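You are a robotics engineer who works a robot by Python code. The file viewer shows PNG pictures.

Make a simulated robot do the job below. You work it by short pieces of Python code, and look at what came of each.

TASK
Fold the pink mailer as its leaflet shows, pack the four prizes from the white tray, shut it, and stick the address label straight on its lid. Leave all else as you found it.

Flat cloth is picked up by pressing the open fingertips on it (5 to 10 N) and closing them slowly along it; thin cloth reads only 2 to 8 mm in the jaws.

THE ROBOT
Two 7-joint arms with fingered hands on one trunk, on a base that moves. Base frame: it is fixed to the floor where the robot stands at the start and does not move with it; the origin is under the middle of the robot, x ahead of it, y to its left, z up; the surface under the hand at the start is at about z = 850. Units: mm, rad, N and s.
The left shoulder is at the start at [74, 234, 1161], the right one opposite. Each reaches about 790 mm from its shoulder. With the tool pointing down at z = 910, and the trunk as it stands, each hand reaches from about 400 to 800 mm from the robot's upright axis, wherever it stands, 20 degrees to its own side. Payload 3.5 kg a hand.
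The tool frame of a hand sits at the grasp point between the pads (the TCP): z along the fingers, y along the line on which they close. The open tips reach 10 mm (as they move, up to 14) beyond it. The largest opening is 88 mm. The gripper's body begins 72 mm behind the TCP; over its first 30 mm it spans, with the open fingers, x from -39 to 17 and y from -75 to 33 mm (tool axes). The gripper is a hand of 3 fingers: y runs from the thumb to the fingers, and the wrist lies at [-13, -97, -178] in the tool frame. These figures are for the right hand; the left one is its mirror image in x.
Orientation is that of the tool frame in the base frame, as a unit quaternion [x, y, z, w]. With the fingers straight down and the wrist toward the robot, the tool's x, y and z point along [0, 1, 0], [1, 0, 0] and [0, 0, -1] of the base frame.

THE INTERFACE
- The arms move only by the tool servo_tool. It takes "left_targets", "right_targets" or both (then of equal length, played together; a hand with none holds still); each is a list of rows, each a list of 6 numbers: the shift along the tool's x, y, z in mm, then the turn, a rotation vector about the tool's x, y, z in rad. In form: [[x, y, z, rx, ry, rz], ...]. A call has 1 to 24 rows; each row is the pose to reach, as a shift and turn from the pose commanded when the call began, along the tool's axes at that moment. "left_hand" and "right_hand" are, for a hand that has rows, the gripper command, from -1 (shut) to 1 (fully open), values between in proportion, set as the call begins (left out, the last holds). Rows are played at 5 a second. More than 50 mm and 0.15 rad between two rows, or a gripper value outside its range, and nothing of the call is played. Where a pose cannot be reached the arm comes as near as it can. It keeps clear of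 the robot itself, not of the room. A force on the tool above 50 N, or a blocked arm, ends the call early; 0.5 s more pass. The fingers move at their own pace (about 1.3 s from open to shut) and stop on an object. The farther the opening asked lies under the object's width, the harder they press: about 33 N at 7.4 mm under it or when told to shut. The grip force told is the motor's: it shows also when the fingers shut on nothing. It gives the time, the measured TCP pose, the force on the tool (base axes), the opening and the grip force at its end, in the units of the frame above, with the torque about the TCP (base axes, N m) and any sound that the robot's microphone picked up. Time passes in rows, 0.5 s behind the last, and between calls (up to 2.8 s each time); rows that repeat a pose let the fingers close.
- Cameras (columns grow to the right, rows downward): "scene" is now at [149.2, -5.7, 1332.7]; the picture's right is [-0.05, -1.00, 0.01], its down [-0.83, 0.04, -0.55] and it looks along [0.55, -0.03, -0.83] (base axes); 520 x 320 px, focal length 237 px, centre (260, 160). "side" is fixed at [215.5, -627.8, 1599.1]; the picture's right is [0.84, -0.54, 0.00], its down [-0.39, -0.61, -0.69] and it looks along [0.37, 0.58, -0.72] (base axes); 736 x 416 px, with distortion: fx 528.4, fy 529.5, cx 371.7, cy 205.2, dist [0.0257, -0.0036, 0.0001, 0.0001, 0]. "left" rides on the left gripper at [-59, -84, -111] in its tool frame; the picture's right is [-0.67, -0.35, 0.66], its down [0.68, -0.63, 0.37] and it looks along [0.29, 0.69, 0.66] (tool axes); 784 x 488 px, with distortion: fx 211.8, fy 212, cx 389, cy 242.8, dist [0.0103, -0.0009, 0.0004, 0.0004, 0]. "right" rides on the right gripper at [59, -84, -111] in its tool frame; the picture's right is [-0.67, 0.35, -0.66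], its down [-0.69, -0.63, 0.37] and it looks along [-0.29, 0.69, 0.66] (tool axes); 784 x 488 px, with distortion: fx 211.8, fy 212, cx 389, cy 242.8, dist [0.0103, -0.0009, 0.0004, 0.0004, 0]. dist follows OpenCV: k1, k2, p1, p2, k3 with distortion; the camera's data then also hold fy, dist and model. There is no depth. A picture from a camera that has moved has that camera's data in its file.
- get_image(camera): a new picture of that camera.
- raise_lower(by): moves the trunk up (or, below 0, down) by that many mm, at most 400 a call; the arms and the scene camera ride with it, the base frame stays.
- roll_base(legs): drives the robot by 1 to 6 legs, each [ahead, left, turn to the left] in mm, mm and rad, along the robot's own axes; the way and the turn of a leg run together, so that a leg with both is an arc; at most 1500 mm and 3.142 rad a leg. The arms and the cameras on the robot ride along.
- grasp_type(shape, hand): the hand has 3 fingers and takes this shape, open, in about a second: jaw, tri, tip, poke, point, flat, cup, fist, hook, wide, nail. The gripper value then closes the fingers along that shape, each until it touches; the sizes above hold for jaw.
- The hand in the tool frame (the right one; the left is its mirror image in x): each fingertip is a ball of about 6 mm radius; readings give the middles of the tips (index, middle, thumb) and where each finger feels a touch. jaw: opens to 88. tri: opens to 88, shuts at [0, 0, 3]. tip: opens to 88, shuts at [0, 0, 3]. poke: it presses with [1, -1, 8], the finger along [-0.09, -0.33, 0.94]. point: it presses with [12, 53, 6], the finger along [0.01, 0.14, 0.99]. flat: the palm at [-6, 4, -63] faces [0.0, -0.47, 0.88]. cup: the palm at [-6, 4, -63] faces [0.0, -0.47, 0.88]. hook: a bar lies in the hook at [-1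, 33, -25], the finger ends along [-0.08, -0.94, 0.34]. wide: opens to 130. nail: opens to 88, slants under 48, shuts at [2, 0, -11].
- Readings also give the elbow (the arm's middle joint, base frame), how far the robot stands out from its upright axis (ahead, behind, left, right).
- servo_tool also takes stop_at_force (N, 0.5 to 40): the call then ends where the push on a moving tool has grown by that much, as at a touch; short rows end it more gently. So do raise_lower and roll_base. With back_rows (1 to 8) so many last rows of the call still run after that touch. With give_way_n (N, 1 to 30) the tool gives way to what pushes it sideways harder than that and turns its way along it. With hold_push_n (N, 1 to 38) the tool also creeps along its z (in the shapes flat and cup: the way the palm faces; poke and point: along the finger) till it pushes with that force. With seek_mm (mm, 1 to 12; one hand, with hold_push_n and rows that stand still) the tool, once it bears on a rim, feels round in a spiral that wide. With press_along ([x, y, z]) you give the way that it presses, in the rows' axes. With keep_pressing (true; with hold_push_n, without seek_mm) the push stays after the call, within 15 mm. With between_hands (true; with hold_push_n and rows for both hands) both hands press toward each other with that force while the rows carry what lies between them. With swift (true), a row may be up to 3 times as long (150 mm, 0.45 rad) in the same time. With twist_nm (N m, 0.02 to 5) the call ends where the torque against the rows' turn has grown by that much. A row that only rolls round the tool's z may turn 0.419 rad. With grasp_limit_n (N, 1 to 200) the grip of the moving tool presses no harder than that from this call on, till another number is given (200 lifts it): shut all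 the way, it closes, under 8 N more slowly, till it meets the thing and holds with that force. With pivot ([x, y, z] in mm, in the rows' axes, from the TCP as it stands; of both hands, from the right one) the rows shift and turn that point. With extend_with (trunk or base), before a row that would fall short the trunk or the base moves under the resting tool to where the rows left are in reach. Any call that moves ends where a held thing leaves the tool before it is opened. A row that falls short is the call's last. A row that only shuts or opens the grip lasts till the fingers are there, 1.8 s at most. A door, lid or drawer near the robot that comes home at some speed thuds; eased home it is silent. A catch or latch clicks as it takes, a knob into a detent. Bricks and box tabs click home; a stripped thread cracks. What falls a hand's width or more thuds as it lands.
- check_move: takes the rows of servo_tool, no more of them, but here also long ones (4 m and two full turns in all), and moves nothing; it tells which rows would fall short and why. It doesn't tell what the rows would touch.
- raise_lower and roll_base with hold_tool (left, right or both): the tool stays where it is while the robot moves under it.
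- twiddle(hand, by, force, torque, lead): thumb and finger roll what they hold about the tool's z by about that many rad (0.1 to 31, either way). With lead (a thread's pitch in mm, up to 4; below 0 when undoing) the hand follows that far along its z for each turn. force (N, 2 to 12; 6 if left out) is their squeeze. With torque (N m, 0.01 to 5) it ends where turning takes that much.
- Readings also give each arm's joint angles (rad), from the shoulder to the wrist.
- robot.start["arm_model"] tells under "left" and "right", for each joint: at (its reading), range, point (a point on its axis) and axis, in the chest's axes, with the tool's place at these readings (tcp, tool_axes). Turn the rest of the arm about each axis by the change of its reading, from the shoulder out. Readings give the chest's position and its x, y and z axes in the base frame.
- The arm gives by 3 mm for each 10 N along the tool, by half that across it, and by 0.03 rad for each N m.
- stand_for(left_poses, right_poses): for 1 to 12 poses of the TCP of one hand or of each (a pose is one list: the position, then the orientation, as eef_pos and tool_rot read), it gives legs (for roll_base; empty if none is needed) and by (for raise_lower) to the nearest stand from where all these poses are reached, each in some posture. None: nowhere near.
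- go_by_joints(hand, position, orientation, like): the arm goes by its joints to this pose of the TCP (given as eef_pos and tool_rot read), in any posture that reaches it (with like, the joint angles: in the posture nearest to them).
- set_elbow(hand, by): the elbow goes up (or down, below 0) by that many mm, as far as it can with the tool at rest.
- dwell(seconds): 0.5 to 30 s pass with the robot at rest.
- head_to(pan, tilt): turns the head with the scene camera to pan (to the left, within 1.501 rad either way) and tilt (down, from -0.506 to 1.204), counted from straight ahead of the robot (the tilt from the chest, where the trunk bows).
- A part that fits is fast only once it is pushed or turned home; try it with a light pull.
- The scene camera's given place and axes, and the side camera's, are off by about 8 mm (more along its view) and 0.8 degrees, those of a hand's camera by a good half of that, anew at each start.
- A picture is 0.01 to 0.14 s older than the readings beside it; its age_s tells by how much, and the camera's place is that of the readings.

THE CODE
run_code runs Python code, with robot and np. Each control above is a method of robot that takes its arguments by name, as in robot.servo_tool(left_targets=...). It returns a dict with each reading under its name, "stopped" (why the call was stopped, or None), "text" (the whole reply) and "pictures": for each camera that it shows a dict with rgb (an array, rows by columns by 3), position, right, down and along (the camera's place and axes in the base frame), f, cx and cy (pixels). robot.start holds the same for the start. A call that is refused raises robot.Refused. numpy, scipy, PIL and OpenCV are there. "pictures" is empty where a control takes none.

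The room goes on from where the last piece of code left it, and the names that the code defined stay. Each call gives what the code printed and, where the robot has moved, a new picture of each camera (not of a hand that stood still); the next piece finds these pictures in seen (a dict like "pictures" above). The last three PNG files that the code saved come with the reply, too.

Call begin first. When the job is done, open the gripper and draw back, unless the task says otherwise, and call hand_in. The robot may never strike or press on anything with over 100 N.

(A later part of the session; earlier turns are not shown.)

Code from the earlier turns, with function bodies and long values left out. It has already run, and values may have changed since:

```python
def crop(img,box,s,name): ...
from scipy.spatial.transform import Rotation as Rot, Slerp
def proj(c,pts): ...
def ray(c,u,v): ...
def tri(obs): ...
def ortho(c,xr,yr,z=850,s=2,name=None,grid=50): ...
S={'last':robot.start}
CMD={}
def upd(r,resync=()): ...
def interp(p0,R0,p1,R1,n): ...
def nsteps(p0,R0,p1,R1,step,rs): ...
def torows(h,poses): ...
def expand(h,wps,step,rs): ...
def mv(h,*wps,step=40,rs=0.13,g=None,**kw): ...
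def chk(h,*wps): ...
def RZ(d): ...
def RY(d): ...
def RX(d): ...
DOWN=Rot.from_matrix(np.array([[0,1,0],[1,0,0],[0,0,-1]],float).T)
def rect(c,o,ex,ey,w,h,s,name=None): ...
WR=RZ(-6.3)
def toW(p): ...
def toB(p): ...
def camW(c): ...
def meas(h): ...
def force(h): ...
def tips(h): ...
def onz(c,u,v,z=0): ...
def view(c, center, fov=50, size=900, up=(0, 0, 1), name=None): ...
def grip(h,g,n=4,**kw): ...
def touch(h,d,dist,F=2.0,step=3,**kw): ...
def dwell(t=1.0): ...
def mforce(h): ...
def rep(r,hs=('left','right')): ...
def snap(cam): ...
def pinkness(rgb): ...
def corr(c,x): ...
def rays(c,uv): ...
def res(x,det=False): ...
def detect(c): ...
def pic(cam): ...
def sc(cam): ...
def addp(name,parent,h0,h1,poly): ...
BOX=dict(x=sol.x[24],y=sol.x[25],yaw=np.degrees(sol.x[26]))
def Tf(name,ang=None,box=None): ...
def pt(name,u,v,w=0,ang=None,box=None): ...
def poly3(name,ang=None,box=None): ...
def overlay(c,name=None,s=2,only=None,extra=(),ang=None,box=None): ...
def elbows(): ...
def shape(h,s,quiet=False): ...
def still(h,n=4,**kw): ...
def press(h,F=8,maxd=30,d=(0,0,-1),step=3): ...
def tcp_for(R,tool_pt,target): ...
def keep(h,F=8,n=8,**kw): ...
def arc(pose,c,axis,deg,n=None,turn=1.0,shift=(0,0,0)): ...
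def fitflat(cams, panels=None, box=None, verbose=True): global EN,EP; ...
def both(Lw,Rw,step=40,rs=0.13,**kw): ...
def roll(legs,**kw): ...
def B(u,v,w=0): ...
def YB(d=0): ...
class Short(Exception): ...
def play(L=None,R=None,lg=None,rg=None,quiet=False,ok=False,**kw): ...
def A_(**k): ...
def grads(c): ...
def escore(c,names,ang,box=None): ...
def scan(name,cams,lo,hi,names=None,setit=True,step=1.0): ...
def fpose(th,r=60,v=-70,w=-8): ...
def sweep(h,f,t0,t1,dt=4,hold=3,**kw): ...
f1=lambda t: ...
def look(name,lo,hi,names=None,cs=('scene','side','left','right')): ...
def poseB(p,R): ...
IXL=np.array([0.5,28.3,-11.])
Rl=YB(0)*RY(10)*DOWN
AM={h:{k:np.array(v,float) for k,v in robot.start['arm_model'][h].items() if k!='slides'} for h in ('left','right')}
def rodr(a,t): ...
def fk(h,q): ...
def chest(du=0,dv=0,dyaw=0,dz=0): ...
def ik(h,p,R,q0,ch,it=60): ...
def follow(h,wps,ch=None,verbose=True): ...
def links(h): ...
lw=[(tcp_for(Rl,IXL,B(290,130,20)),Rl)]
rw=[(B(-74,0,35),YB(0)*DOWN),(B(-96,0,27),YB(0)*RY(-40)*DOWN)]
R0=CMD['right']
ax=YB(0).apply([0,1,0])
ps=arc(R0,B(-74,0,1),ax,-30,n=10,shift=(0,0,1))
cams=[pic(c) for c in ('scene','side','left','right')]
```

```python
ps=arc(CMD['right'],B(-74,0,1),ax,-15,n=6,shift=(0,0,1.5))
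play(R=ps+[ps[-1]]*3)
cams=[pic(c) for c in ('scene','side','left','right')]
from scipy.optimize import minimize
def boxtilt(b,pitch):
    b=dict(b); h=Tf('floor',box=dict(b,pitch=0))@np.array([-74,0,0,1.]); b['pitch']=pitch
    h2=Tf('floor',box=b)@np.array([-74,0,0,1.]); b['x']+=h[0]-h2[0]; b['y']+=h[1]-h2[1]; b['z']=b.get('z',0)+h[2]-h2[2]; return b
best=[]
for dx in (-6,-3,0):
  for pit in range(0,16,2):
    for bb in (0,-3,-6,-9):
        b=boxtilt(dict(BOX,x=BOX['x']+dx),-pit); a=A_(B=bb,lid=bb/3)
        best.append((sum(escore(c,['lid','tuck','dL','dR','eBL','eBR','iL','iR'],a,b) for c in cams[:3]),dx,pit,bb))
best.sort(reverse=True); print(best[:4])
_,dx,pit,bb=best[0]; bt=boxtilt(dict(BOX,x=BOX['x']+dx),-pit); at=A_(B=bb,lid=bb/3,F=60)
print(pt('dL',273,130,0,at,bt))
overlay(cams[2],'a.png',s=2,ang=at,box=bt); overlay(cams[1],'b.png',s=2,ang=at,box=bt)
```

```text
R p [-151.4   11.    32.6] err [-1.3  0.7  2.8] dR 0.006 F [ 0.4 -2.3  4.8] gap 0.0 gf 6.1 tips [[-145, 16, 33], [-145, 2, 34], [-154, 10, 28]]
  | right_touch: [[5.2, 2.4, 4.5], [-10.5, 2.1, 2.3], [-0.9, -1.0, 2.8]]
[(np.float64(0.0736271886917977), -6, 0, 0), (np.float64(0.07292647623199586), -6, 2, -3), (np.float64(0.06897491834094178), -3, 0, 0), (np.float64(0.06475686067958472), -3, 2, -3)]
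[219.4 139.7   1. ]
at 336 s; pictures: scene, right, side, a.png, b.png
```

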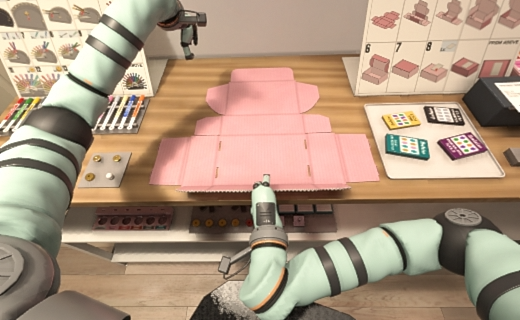

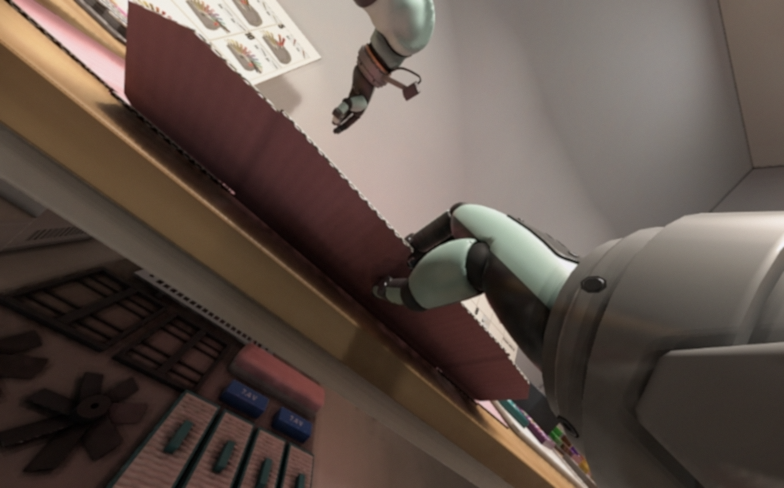

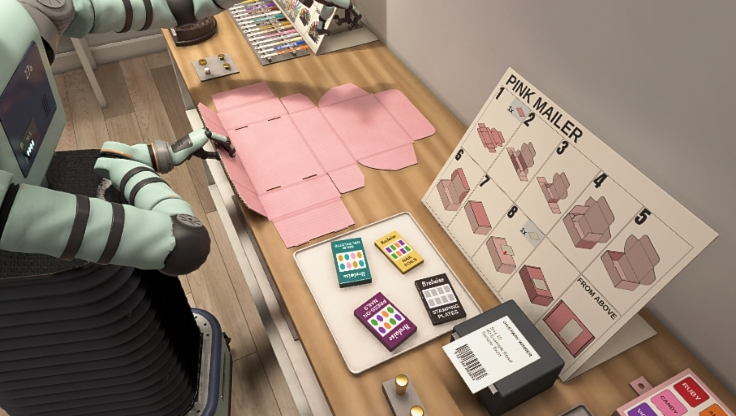

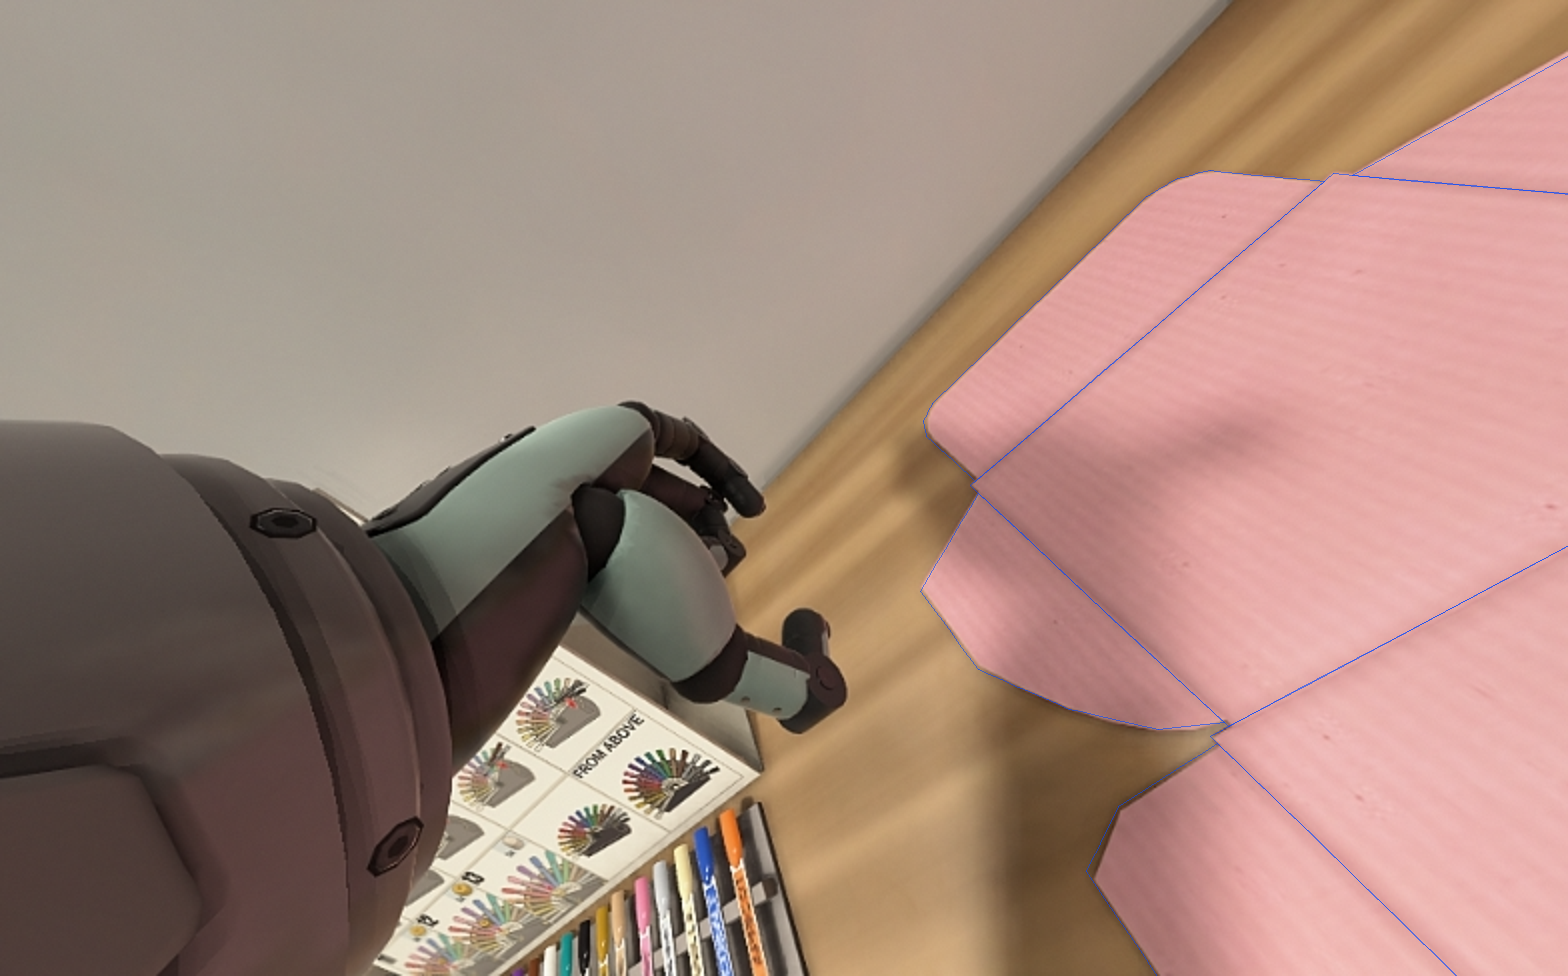

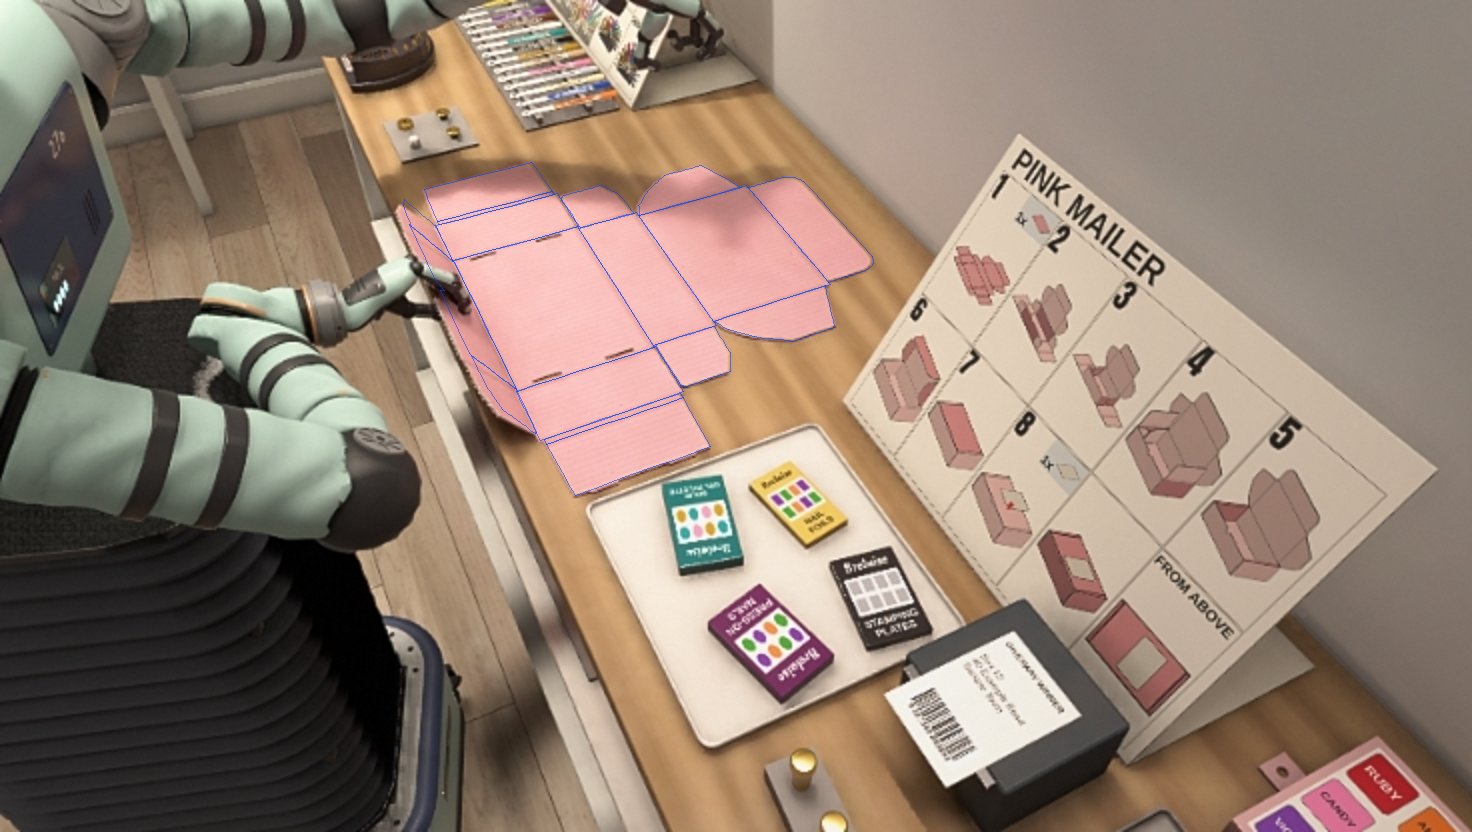

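```python
BOX['x']-=5
pz=B(-74,0,44); Rz=YB(0)*DOWN
ps=expand('right',[(pz,Rz)],4,0.08); play(R=ps+[ps[-1]]*2)
RP0=CMD['right']; far=B(358,0,0)
ps=arc((B(-74,0,3),Rz),far,ax,19,n=16,turn=0); ps=[(p+[0,0,41],R) for p,R in ps]
play(R=ps+[ps[-1]]*3)
cams=[pic(c) for c in ('scene','side','left','right')]
def fitN(cams,names,x0,mk,sig,iters=3,ns=60,seed=0):
    rng=np.random.default_rng(seed); f=lambda x:-sum(escore(c,names,*mk(x)) for c in cams)
    x=np.array(x0,float); fx=f(x); sig=np.array(sig,float)
    for it in range(iters):
        for k in range(ns):
            y=x+sig*rng.standard_normal(len(x))*(rng.random(len(x))<0.6); fy=f(y)
            if fy<fx: x,fx=y,fy
        sig=sig*0.5
    print('fit',x,round(-fx*1000,1)); return x
def mk(x):
    b=dict(BOX,pitch=x[0],yaw=x[3]); h=pt('floor',-74,0,0,box=b); hz=ps[-1][0]-[0,0,41]+[x[4],x[5],x[6]]
    b.update(x=b['x']+hz[0]-h[0],y=b['y']+hz[1]-h[1],z=hz[2]-h[2])
    return A_(B=x[1],lid=x[2],tuck=x[7],F=90-x[0]),b
x=fitN(cams[:3],['lid','tuck','dL','dR','eBL','eBR','iL','iR'],[23,4,4,0,0,0,0,3],mk,[2,2,2,1,4,3,4,3],iters=4,ns=80)
at,bt=mk(x); print(pt('dL',273,130,0,at,bt),pt('dL',215,169,0,at,bt),pt('tuck',358,0,0,at,bt))
overlay(cams[2],'a.png',s=2,ang=at,box=bt); overlay(cams[1],'b.png',s=2,ang=at,box=bt)
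```

```text
R p [-127.8   12.1   43.7] err [-0.7  1.1 -0.3] dR 0.005 F [-0.   0.1 -0.5] gap 0.0 gf 6.3 tips [[-124, 17, 40], [-124, 4, 40], [-136, 13, 41]]
  | right_touch: [[4.8, 0.0, 3.9], [-9.0, 0.0, 4.7], [0.8, -4.4, 2.1]]
R p [-103.4   10.2  184.8] err [-0.9 -0.7  0.3] dR 0.005 F [ 0.3 -0.1 -0.4] gap 0.0 gf 5.7 tips [[-99, 16, 181], [-98, 1, 181], [-111, 11, 182]]
  | right_touch: [[6.0, -0.1, 3.6], [-8.8, -0.4, 2.8], [-0.5, -2.6, 2.8]]
fit [20.4 -0.3  2.9 -0.6 -6.9  1.1 -2.2  1.3] 54.3
[218.7 138.7  25.2] [163.9 178.2  43. ] [298.8   7.9   0.7]
at 342 s; pictures: scene, right, side, a.png, b.png
```

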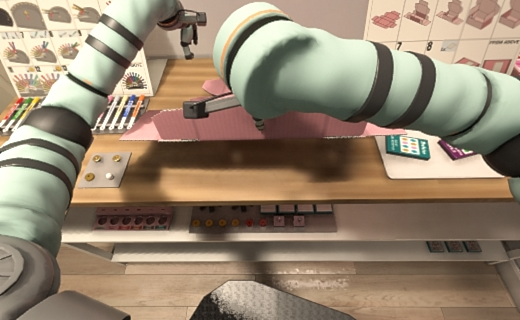

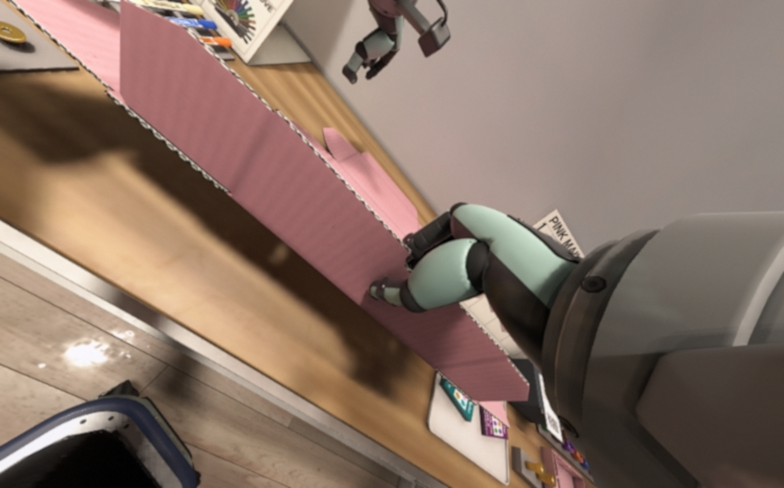

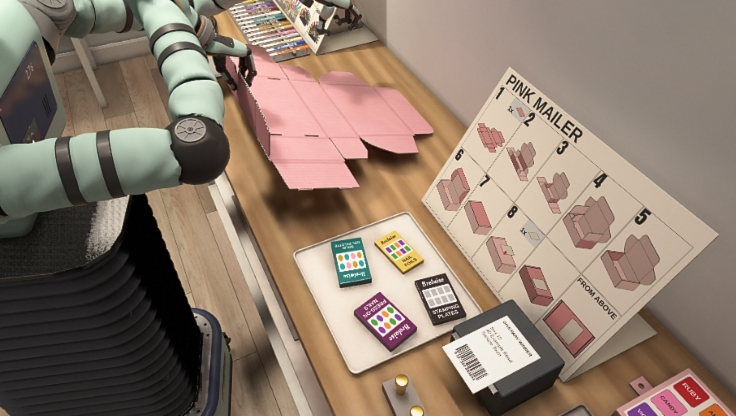

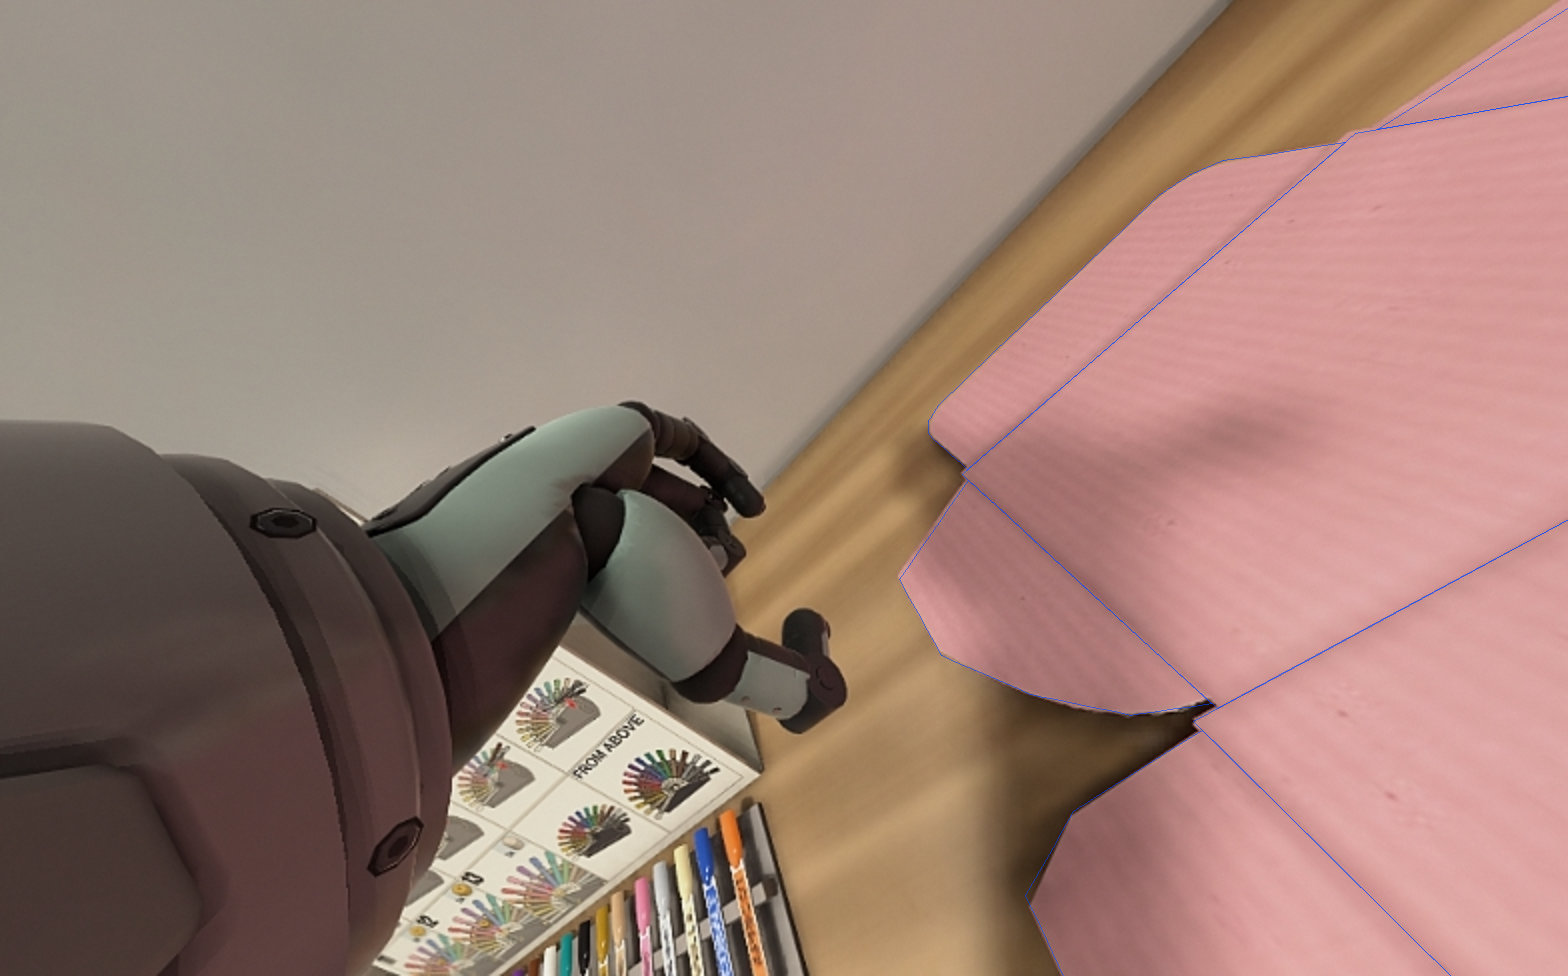

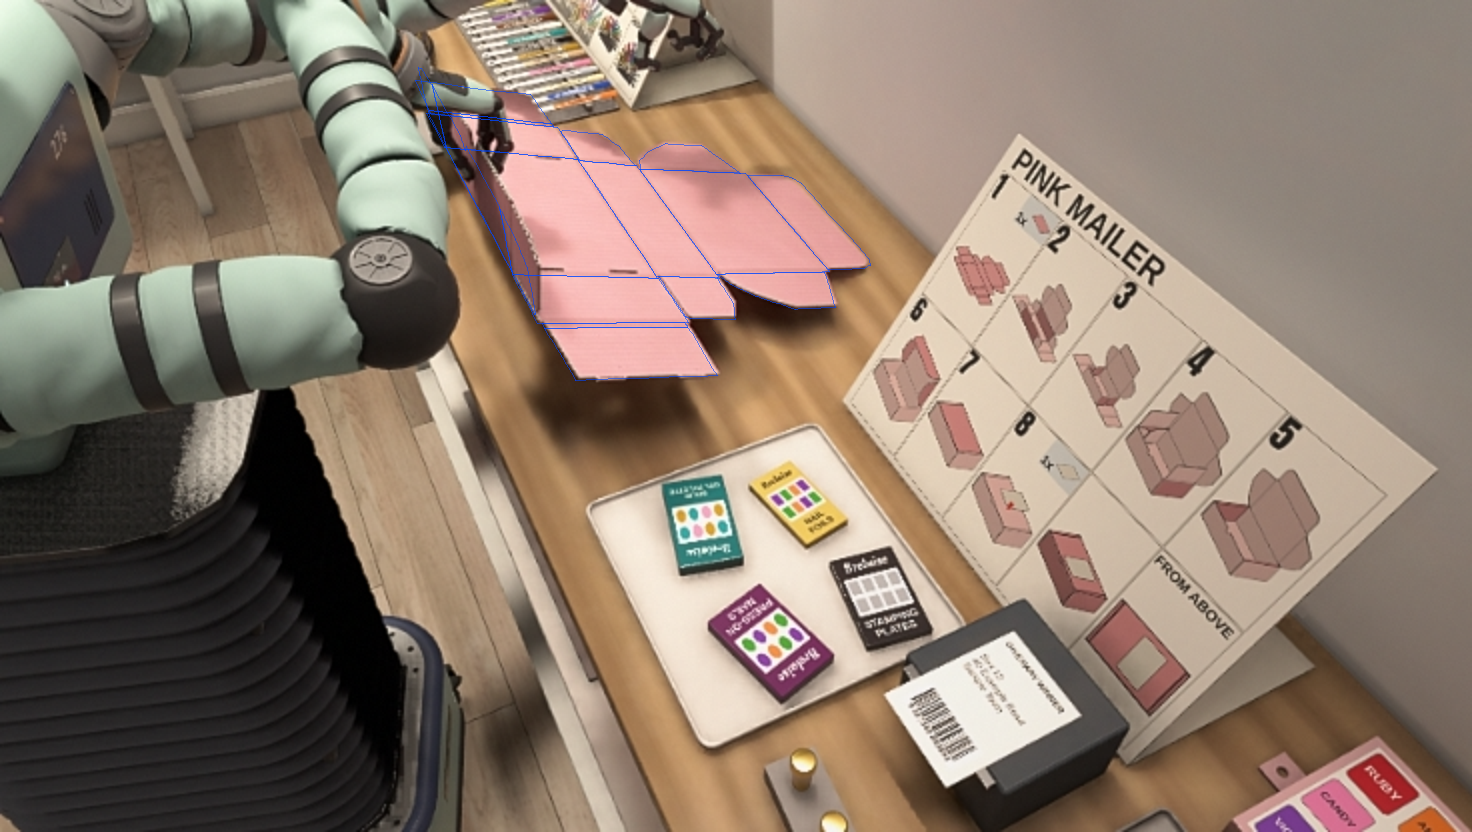

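```python
shape('left','hook'); dwell(1.5); print(S['last']['left_fingertips'])
c=pic('right'); view(c,meas('left')[0]+[0,0,30],fov=28,size=700,name='a.png')
c=pic('side'); view(c,meas('left')[0]+[0,0,0],fov=10,size=700,name='b.png')
c=pic('scene'); view(c,meas('left')[0]+[0,0,30],fov=24,size=700,name='c.png')
```

```text
L p [181.7 179.3 138.8] err [-0.5 -0.2 -0.7] dR 0.005 F [ 0.8 -0.6 -0.3] gap 39.8 gf 0.2 tips [[210, 172, 153], [215, 188, 146], [222, 139, 174]]
  | right_touch: [[6.7, 0.5, 3.2], [-8.4, 0.1, 3.3], [1.1, -3.1, 3.5]]
[[-6.9, 28.3, -13.9], [8.0, 30.8, -7.7], [-41.1, 40.6, -35.5]]
at 345 s; pictures: scene, left, side, a.png, b.png, c.png
```

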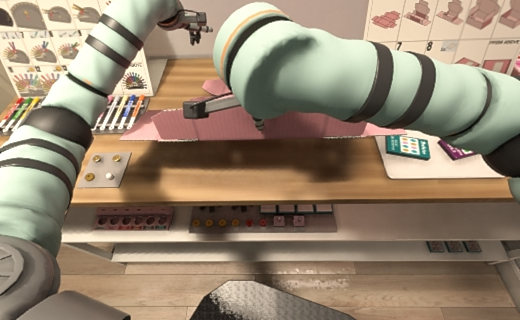

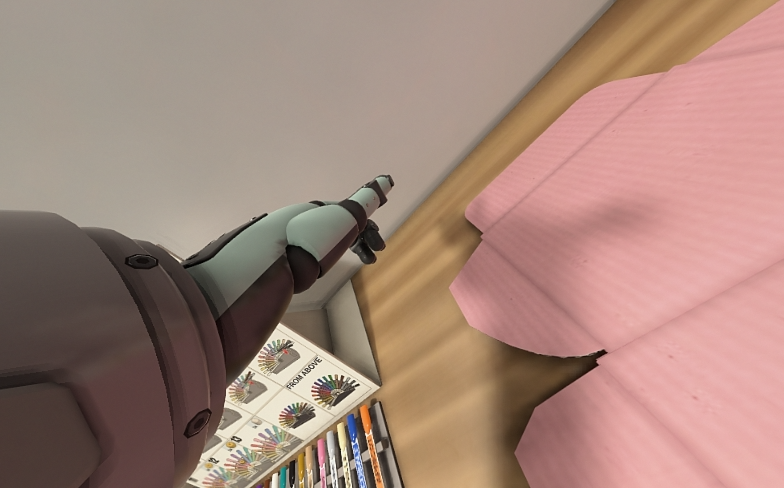

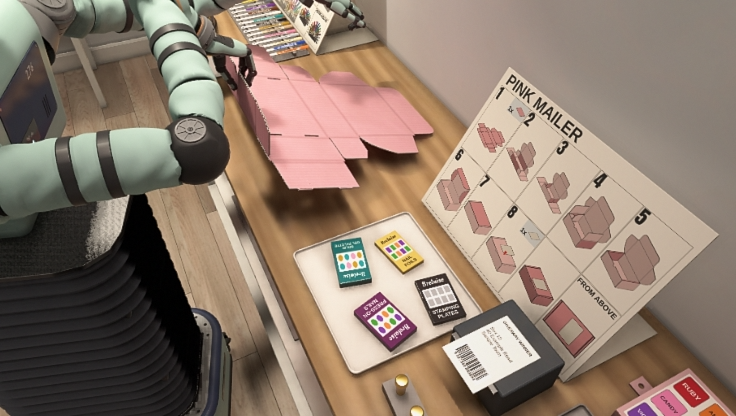

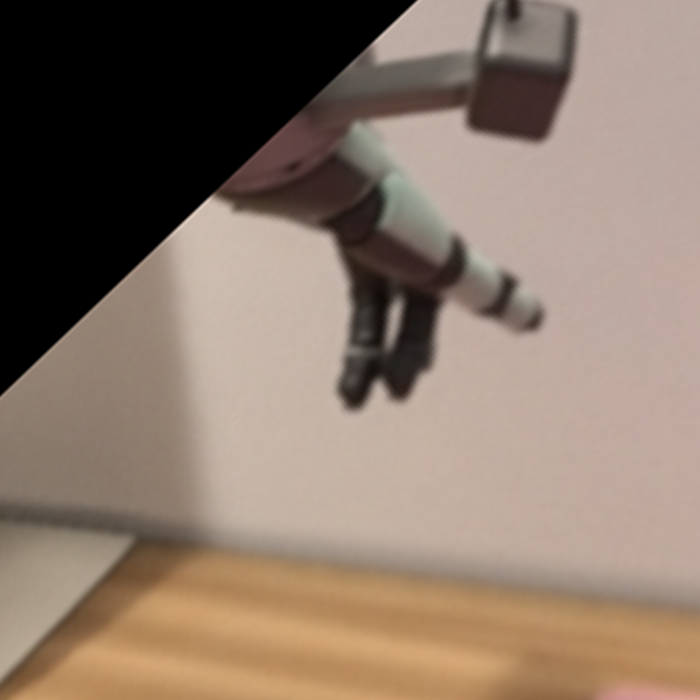

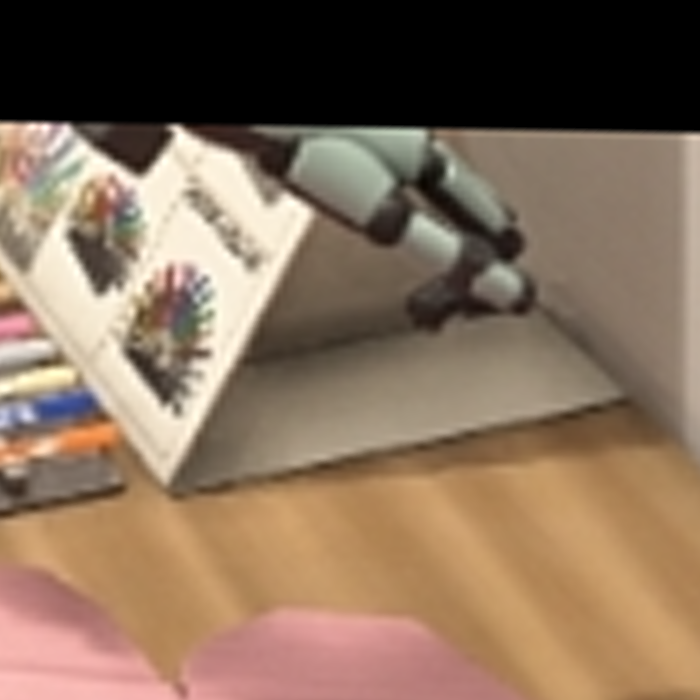

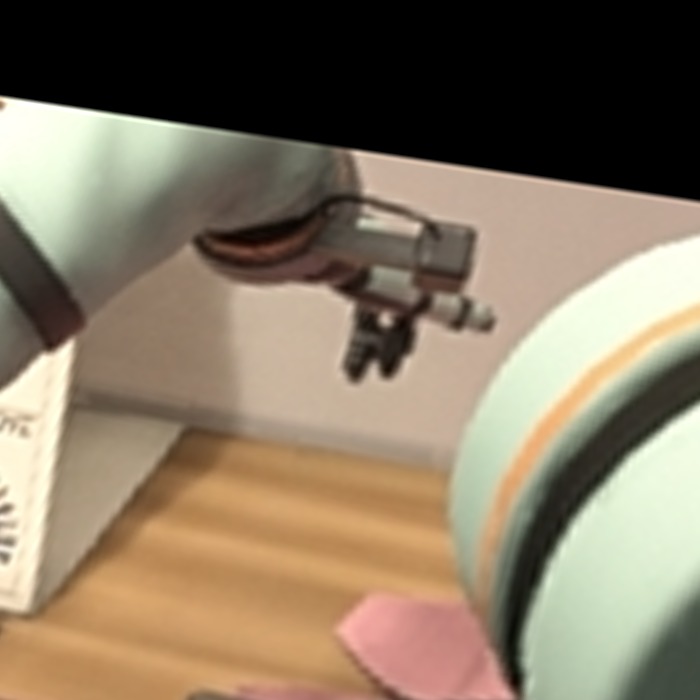

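```python
shape('left','poke',1); dwell(1.5); print(S['last']['left_fingertips'])
PKL=np.array([-2.3,-0.5,3.0]); PKR=np.array([2.3,-0.5,3.0])
Rl=RZ(-8)*RY(20)*DOWN
w=[(tcp_for(Rl,PKL,[234,138,70]),Rl),(tcp_for(Rl,PKL,[234,138,11]),Rl),(tcp_for(Rl,PKL,[210,136,11]),Rl)]
follow('left',w); chk('left',*w)
```

```text
[[-2.1, 0.8, 3.1], [8.0, -3.1, -38.5], [-5.3, -2.6, -35.7]]
  l err 7 q [1.5, 0.58, -0.56, 0.19, 1.32, -1.48, 0.46] elbow [-89. 183. 290.] wrist [197. 158. 272.]
  l err 12 q [1.42, 0.57, -0.83, 0.19, 1.52, -1.31, 0.42] elbow [-92. 184. 259.] wrist [190. 158. 214.]
  l err 4 q [1.46, 0.52, -0.8, 0.07, 1.52, -1.35, 0.37] elbow [-93. 166. 267.] wrist [189. 154. 214.]
left hand would fall short: row 1, 2 (row 1: the arm is stretched; short by 7.0 mm and 0.035 rad; another posture of the arm reaches the last pose; with extend_with the robot looks for a place from which the rows are in reach)
left fingertips at the last pose, as now bent (base frame): [[798.0, 317.0, 862.0], [810.0, 324.0, 903.0], [806.0, 312.0, 899.0]]
at 349 s; pictures: scene, left, side
```

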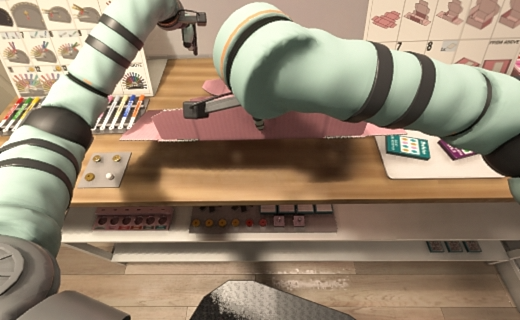

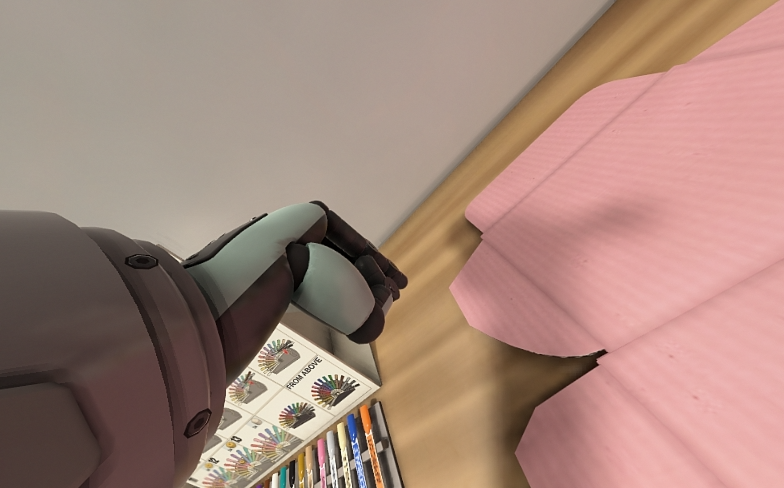

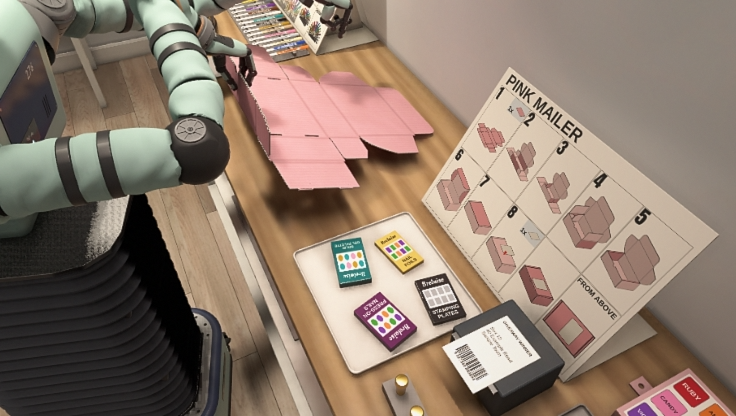

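```python
p,R=CMD['right']; mv('right',(p+[-15,0,0],R),step=4,quiet=True)
roll([[24,8,0]],hold_tool='both')
ps=[CMD['right']]
cams=[pic(c) for c in ('scene','side','left')]
x=fitN(cams,['lid','tuck','dL','dR','eBL','eBR','iL','iR'],x,mk,[1,1,1,.5,3,3,3,2],iters=4,ns=70)
at,bt=mk(x); e=pt('dL',274,128,0,at,bt); print(e,pt('tuck',358,0,0,at,bt))
w=[(tcp_for(Rl,PKL,[e[0]+16,e[1]+3,70]),Rl),(tcp_for(Rl,PKL,[e[0]+16,e[1]+3,12]),Rl)]
follow('left',w)
mv('left',*w,step=15)
mv('left',(tcp_for(Rl,PKL,[e[0]-9,e[1],12]),Rl),step=5)
c=pic('left'); overlay(c,'a.png',s=2,ang=at,box=bt)
view(pic('side'),e,fov=14,size=800,name='b.png')
```

```text
base [-508.2   11.8] -17.6 None
fit [20.3  0.9  2.2 -0.8 -8.   1.1 -2.6 -0.7] 59.0
[206.5 135.5  27.9] [284.6   6.3   2.3]
  l err 0 q [1.22, 0.7, -0.4, 0.79, 1.34, -1.82, 0.83] elbow [-73. 248. 229.] wrist [196. 157. 273.]
  l err 0 q [1.17, 0.65, -0.42, 0.72, 1.26, -1.64, 0.73] elbow [-79. 242. 208.] wrist [196. 157. 215.]
L p [223.2 140.4  16.1] err [-1.1 -0.1  1.5] dR 0.004 F [ 0.3 -0.1 -0.4] gap 0.1 gf 0.1 tips [[223, 138, 13], [234, 147, 53], [232, 134, 51]]
  | right_touch: [[5.1, 1.4, 2.6], [-8.5, 0.4, 3.1], [1.4, -1.8, 2.8]]
L p [198.3 137.5  16.4] err [-1.  -0.   1.8] dR 0.003 F [ 1.3 -0.1 -1.1] gap 0.1 gf 0.0 tips [[199, 135, 13], [209, 144, 54], [207, 131, 51]]
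  | left_touch: [[-3.7, 0.7, -7.3], -, -] | right_touch: [[5.1, 0.1, 2.9], [-8.6, 0.8, 1.1], [0.9, -2.2, 2.8]]
at 356 s; pictures: scene, right, left, side, a.png, b.png
```

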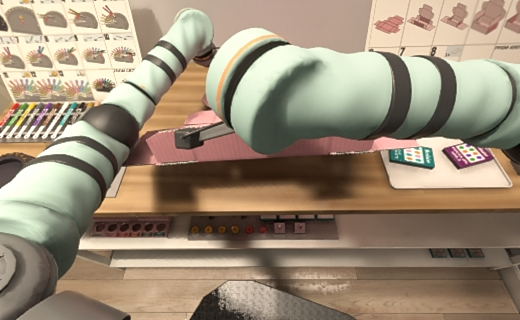

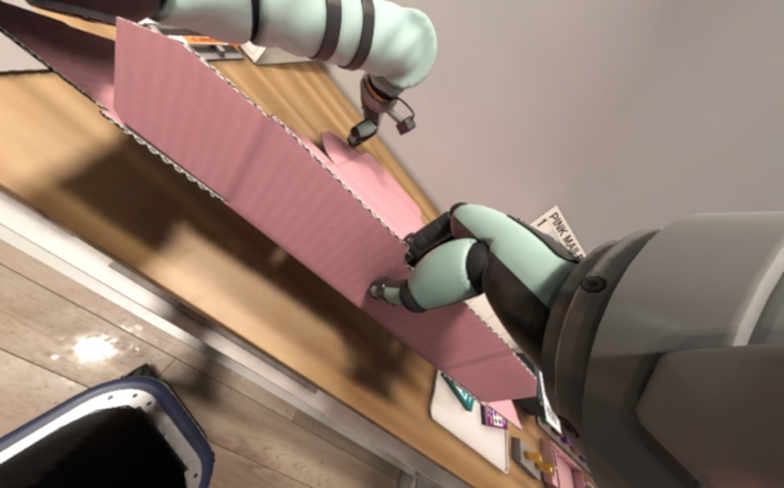

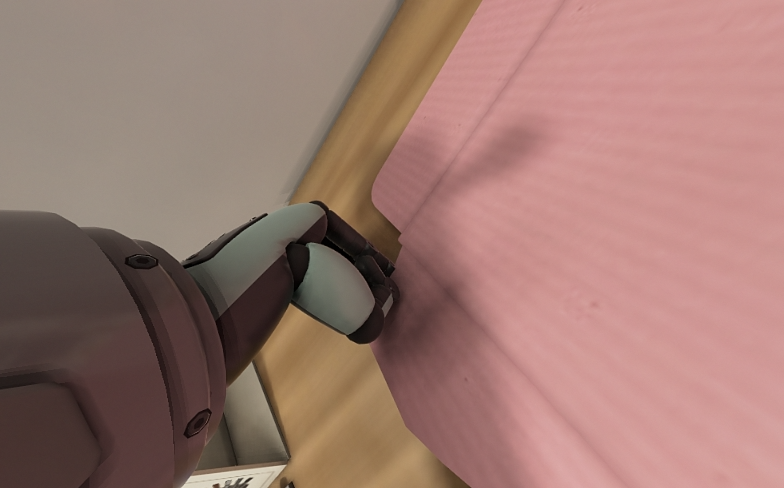

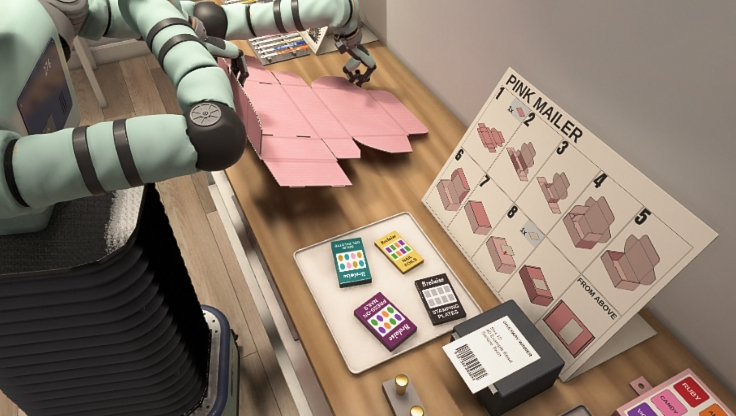

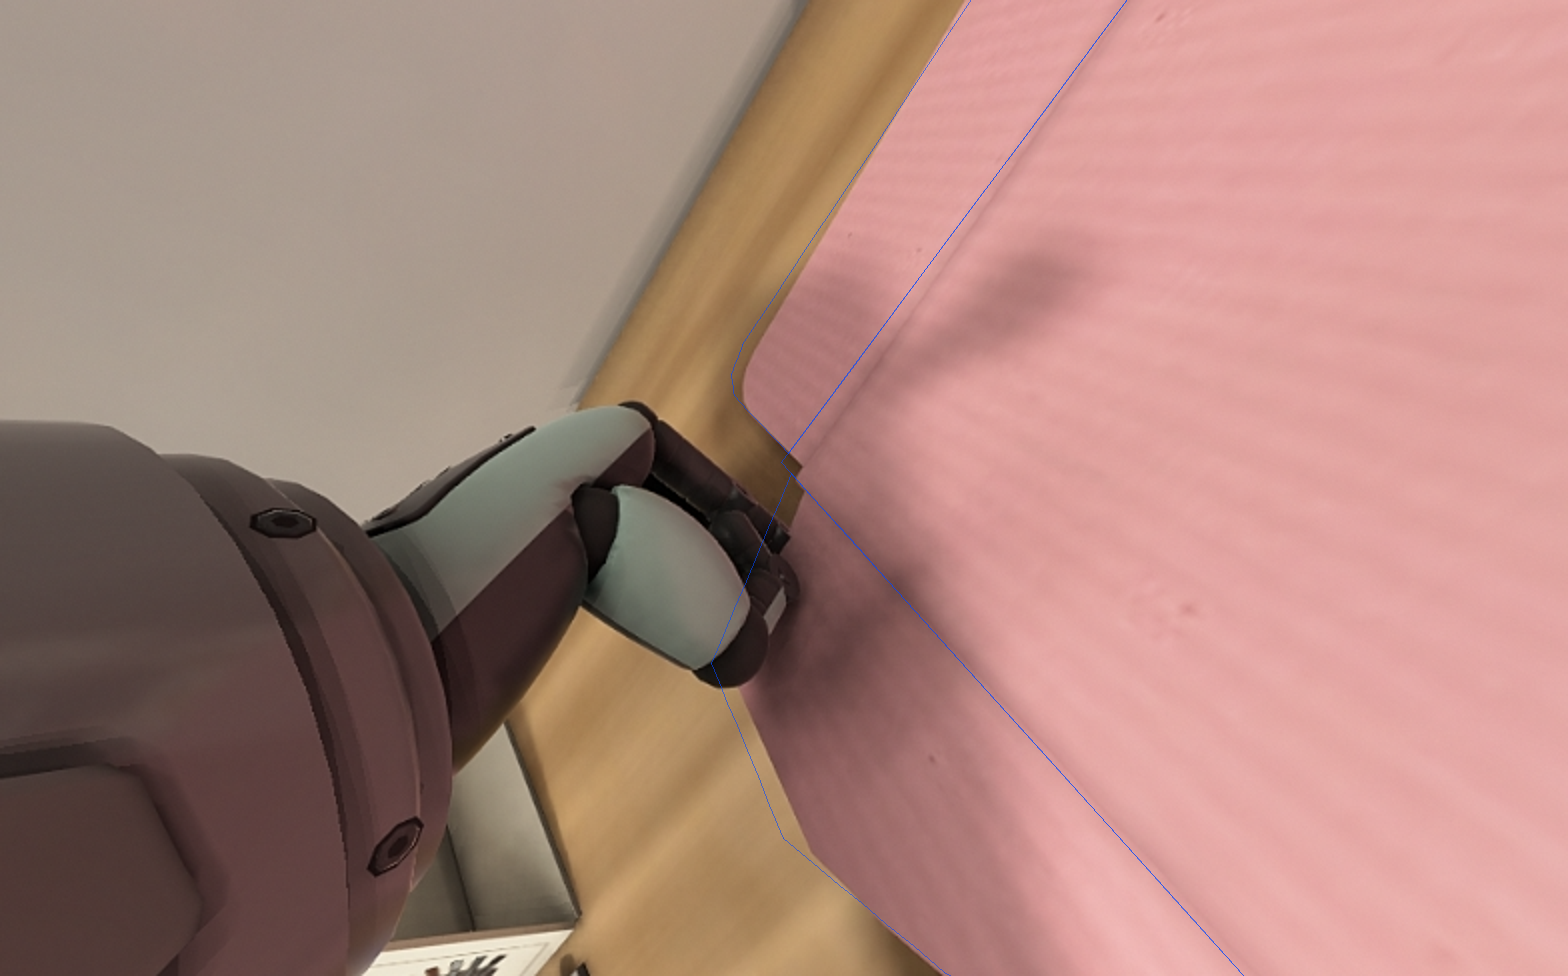

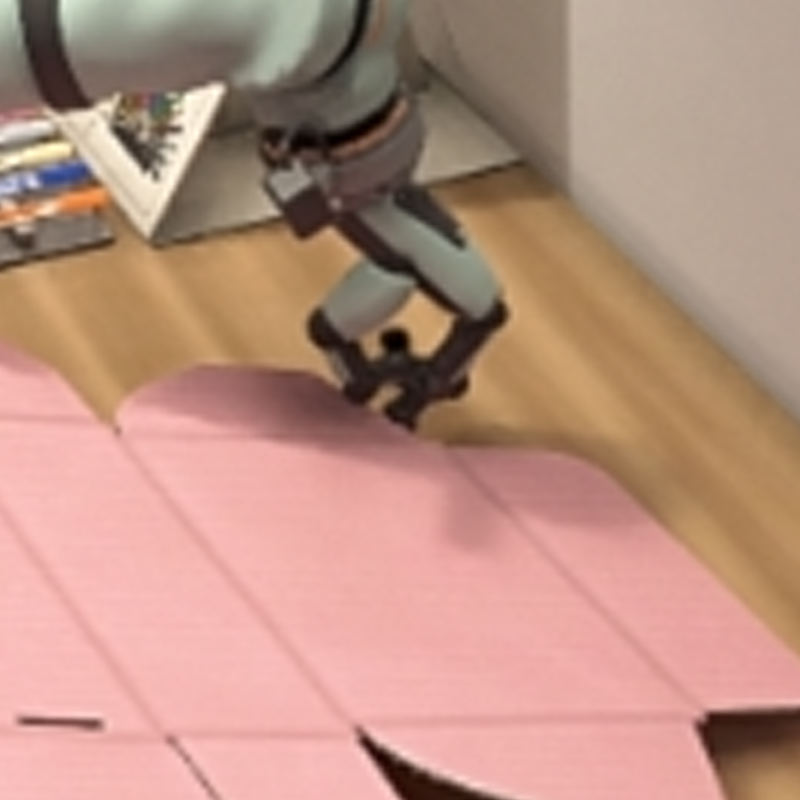

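```python
p,R=CMD['right']; hz=p+[-8,0,-43.5]; cpt=np.array([205,hz[1],30.]); d=hz-cpt; L=np.hypot(d[0],d[2]); a0=np.degrees(np.arctan2(d[2],-d[0])); a1=np.degrees(np.arcsin((2-30)/L))
ps=arc((hz,R),cpt,[0,1,0],a1-a0,n=20,turn=0); ps=[(q+[8-5*(i+1)/20,0,43.5],R) for i,(q,_) in enumerate(ps)]
print(a0,a1,ps[-1][0])
play(R=ps+[ps[-1]]*2); rep(S['last'],['left'])
grip('right',-0.2,6)
p,R=CMD['right']; mv('right',(p+[0,0,70],R),step=15)
cams=[pic(c) for c in ('scene','side','left','right')]
overlay(cams[2],'a.png',s=2,ang=A_(B=8),box=dict(BOX,x=-69))
```

```text
18.60533653331435 -4.620355289799205 [-138.5   11.2   45.5]
R p [-139.8   10.    46.4] err [-1.4 -1.2  0.9] dR 0.003 F [-2.1 -0.7 -0.2] gap 0.0 gf 6.4 tips [[-136, 16, 42], [-135, 1, 43], [-147, 10, 44]]
  | left_touch: [[-3.7, 2.8, -9.4], -, -] | right_touch: [[5.8, -0.4, 3.5], [-9.4, 0.0, 1.9], [0.2, -3.2, 3.4]]
L p [198.4 137.5  16.4] err [-0.5 -0.   1.1] dR 0.003 F [ 2.5  0.8 -0.3] gap 0.1 gf 0.1 tips [[198, 136, 13], [210, 144, 54], [207, 131, 51]]
  | left_touch: [[-3.7, 2.8, -9.4], -, -] | right_touch: [[5.8, -0.4, 3.5], [-9.4, 0.0, 1.9], [0.2, -3.2, 3.4]]
R p [-139.5   10.    46.2] err [-0.5 -0.7  0.3] dR 0.003 F [-1.3 -0.3  0.1] gap 35.6 gf 0.1 tips [[-116, 15, 43], [-117, 1, 43], [-163, 10, 44]]
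  | left_touch: [[-5.1, -4.0, -12.5], -, -] | right_touch: [-, -, [0.3, -18.5, 1.7]]
R p [-141.1   11.7  114.7] err [-1.9  1.2 -1.3] dR 0.002 F [ 0.2 -0.4  0.1] gap 35.4 gf 0.0 tips [[-117, 16, 112], [-119, 3, 112], [-165, 12, 112]]
  | left_touch: [[-4.9, -8.8, -1.2], -, -]
at 364 s; pictures: scene, right, side, a.png
```

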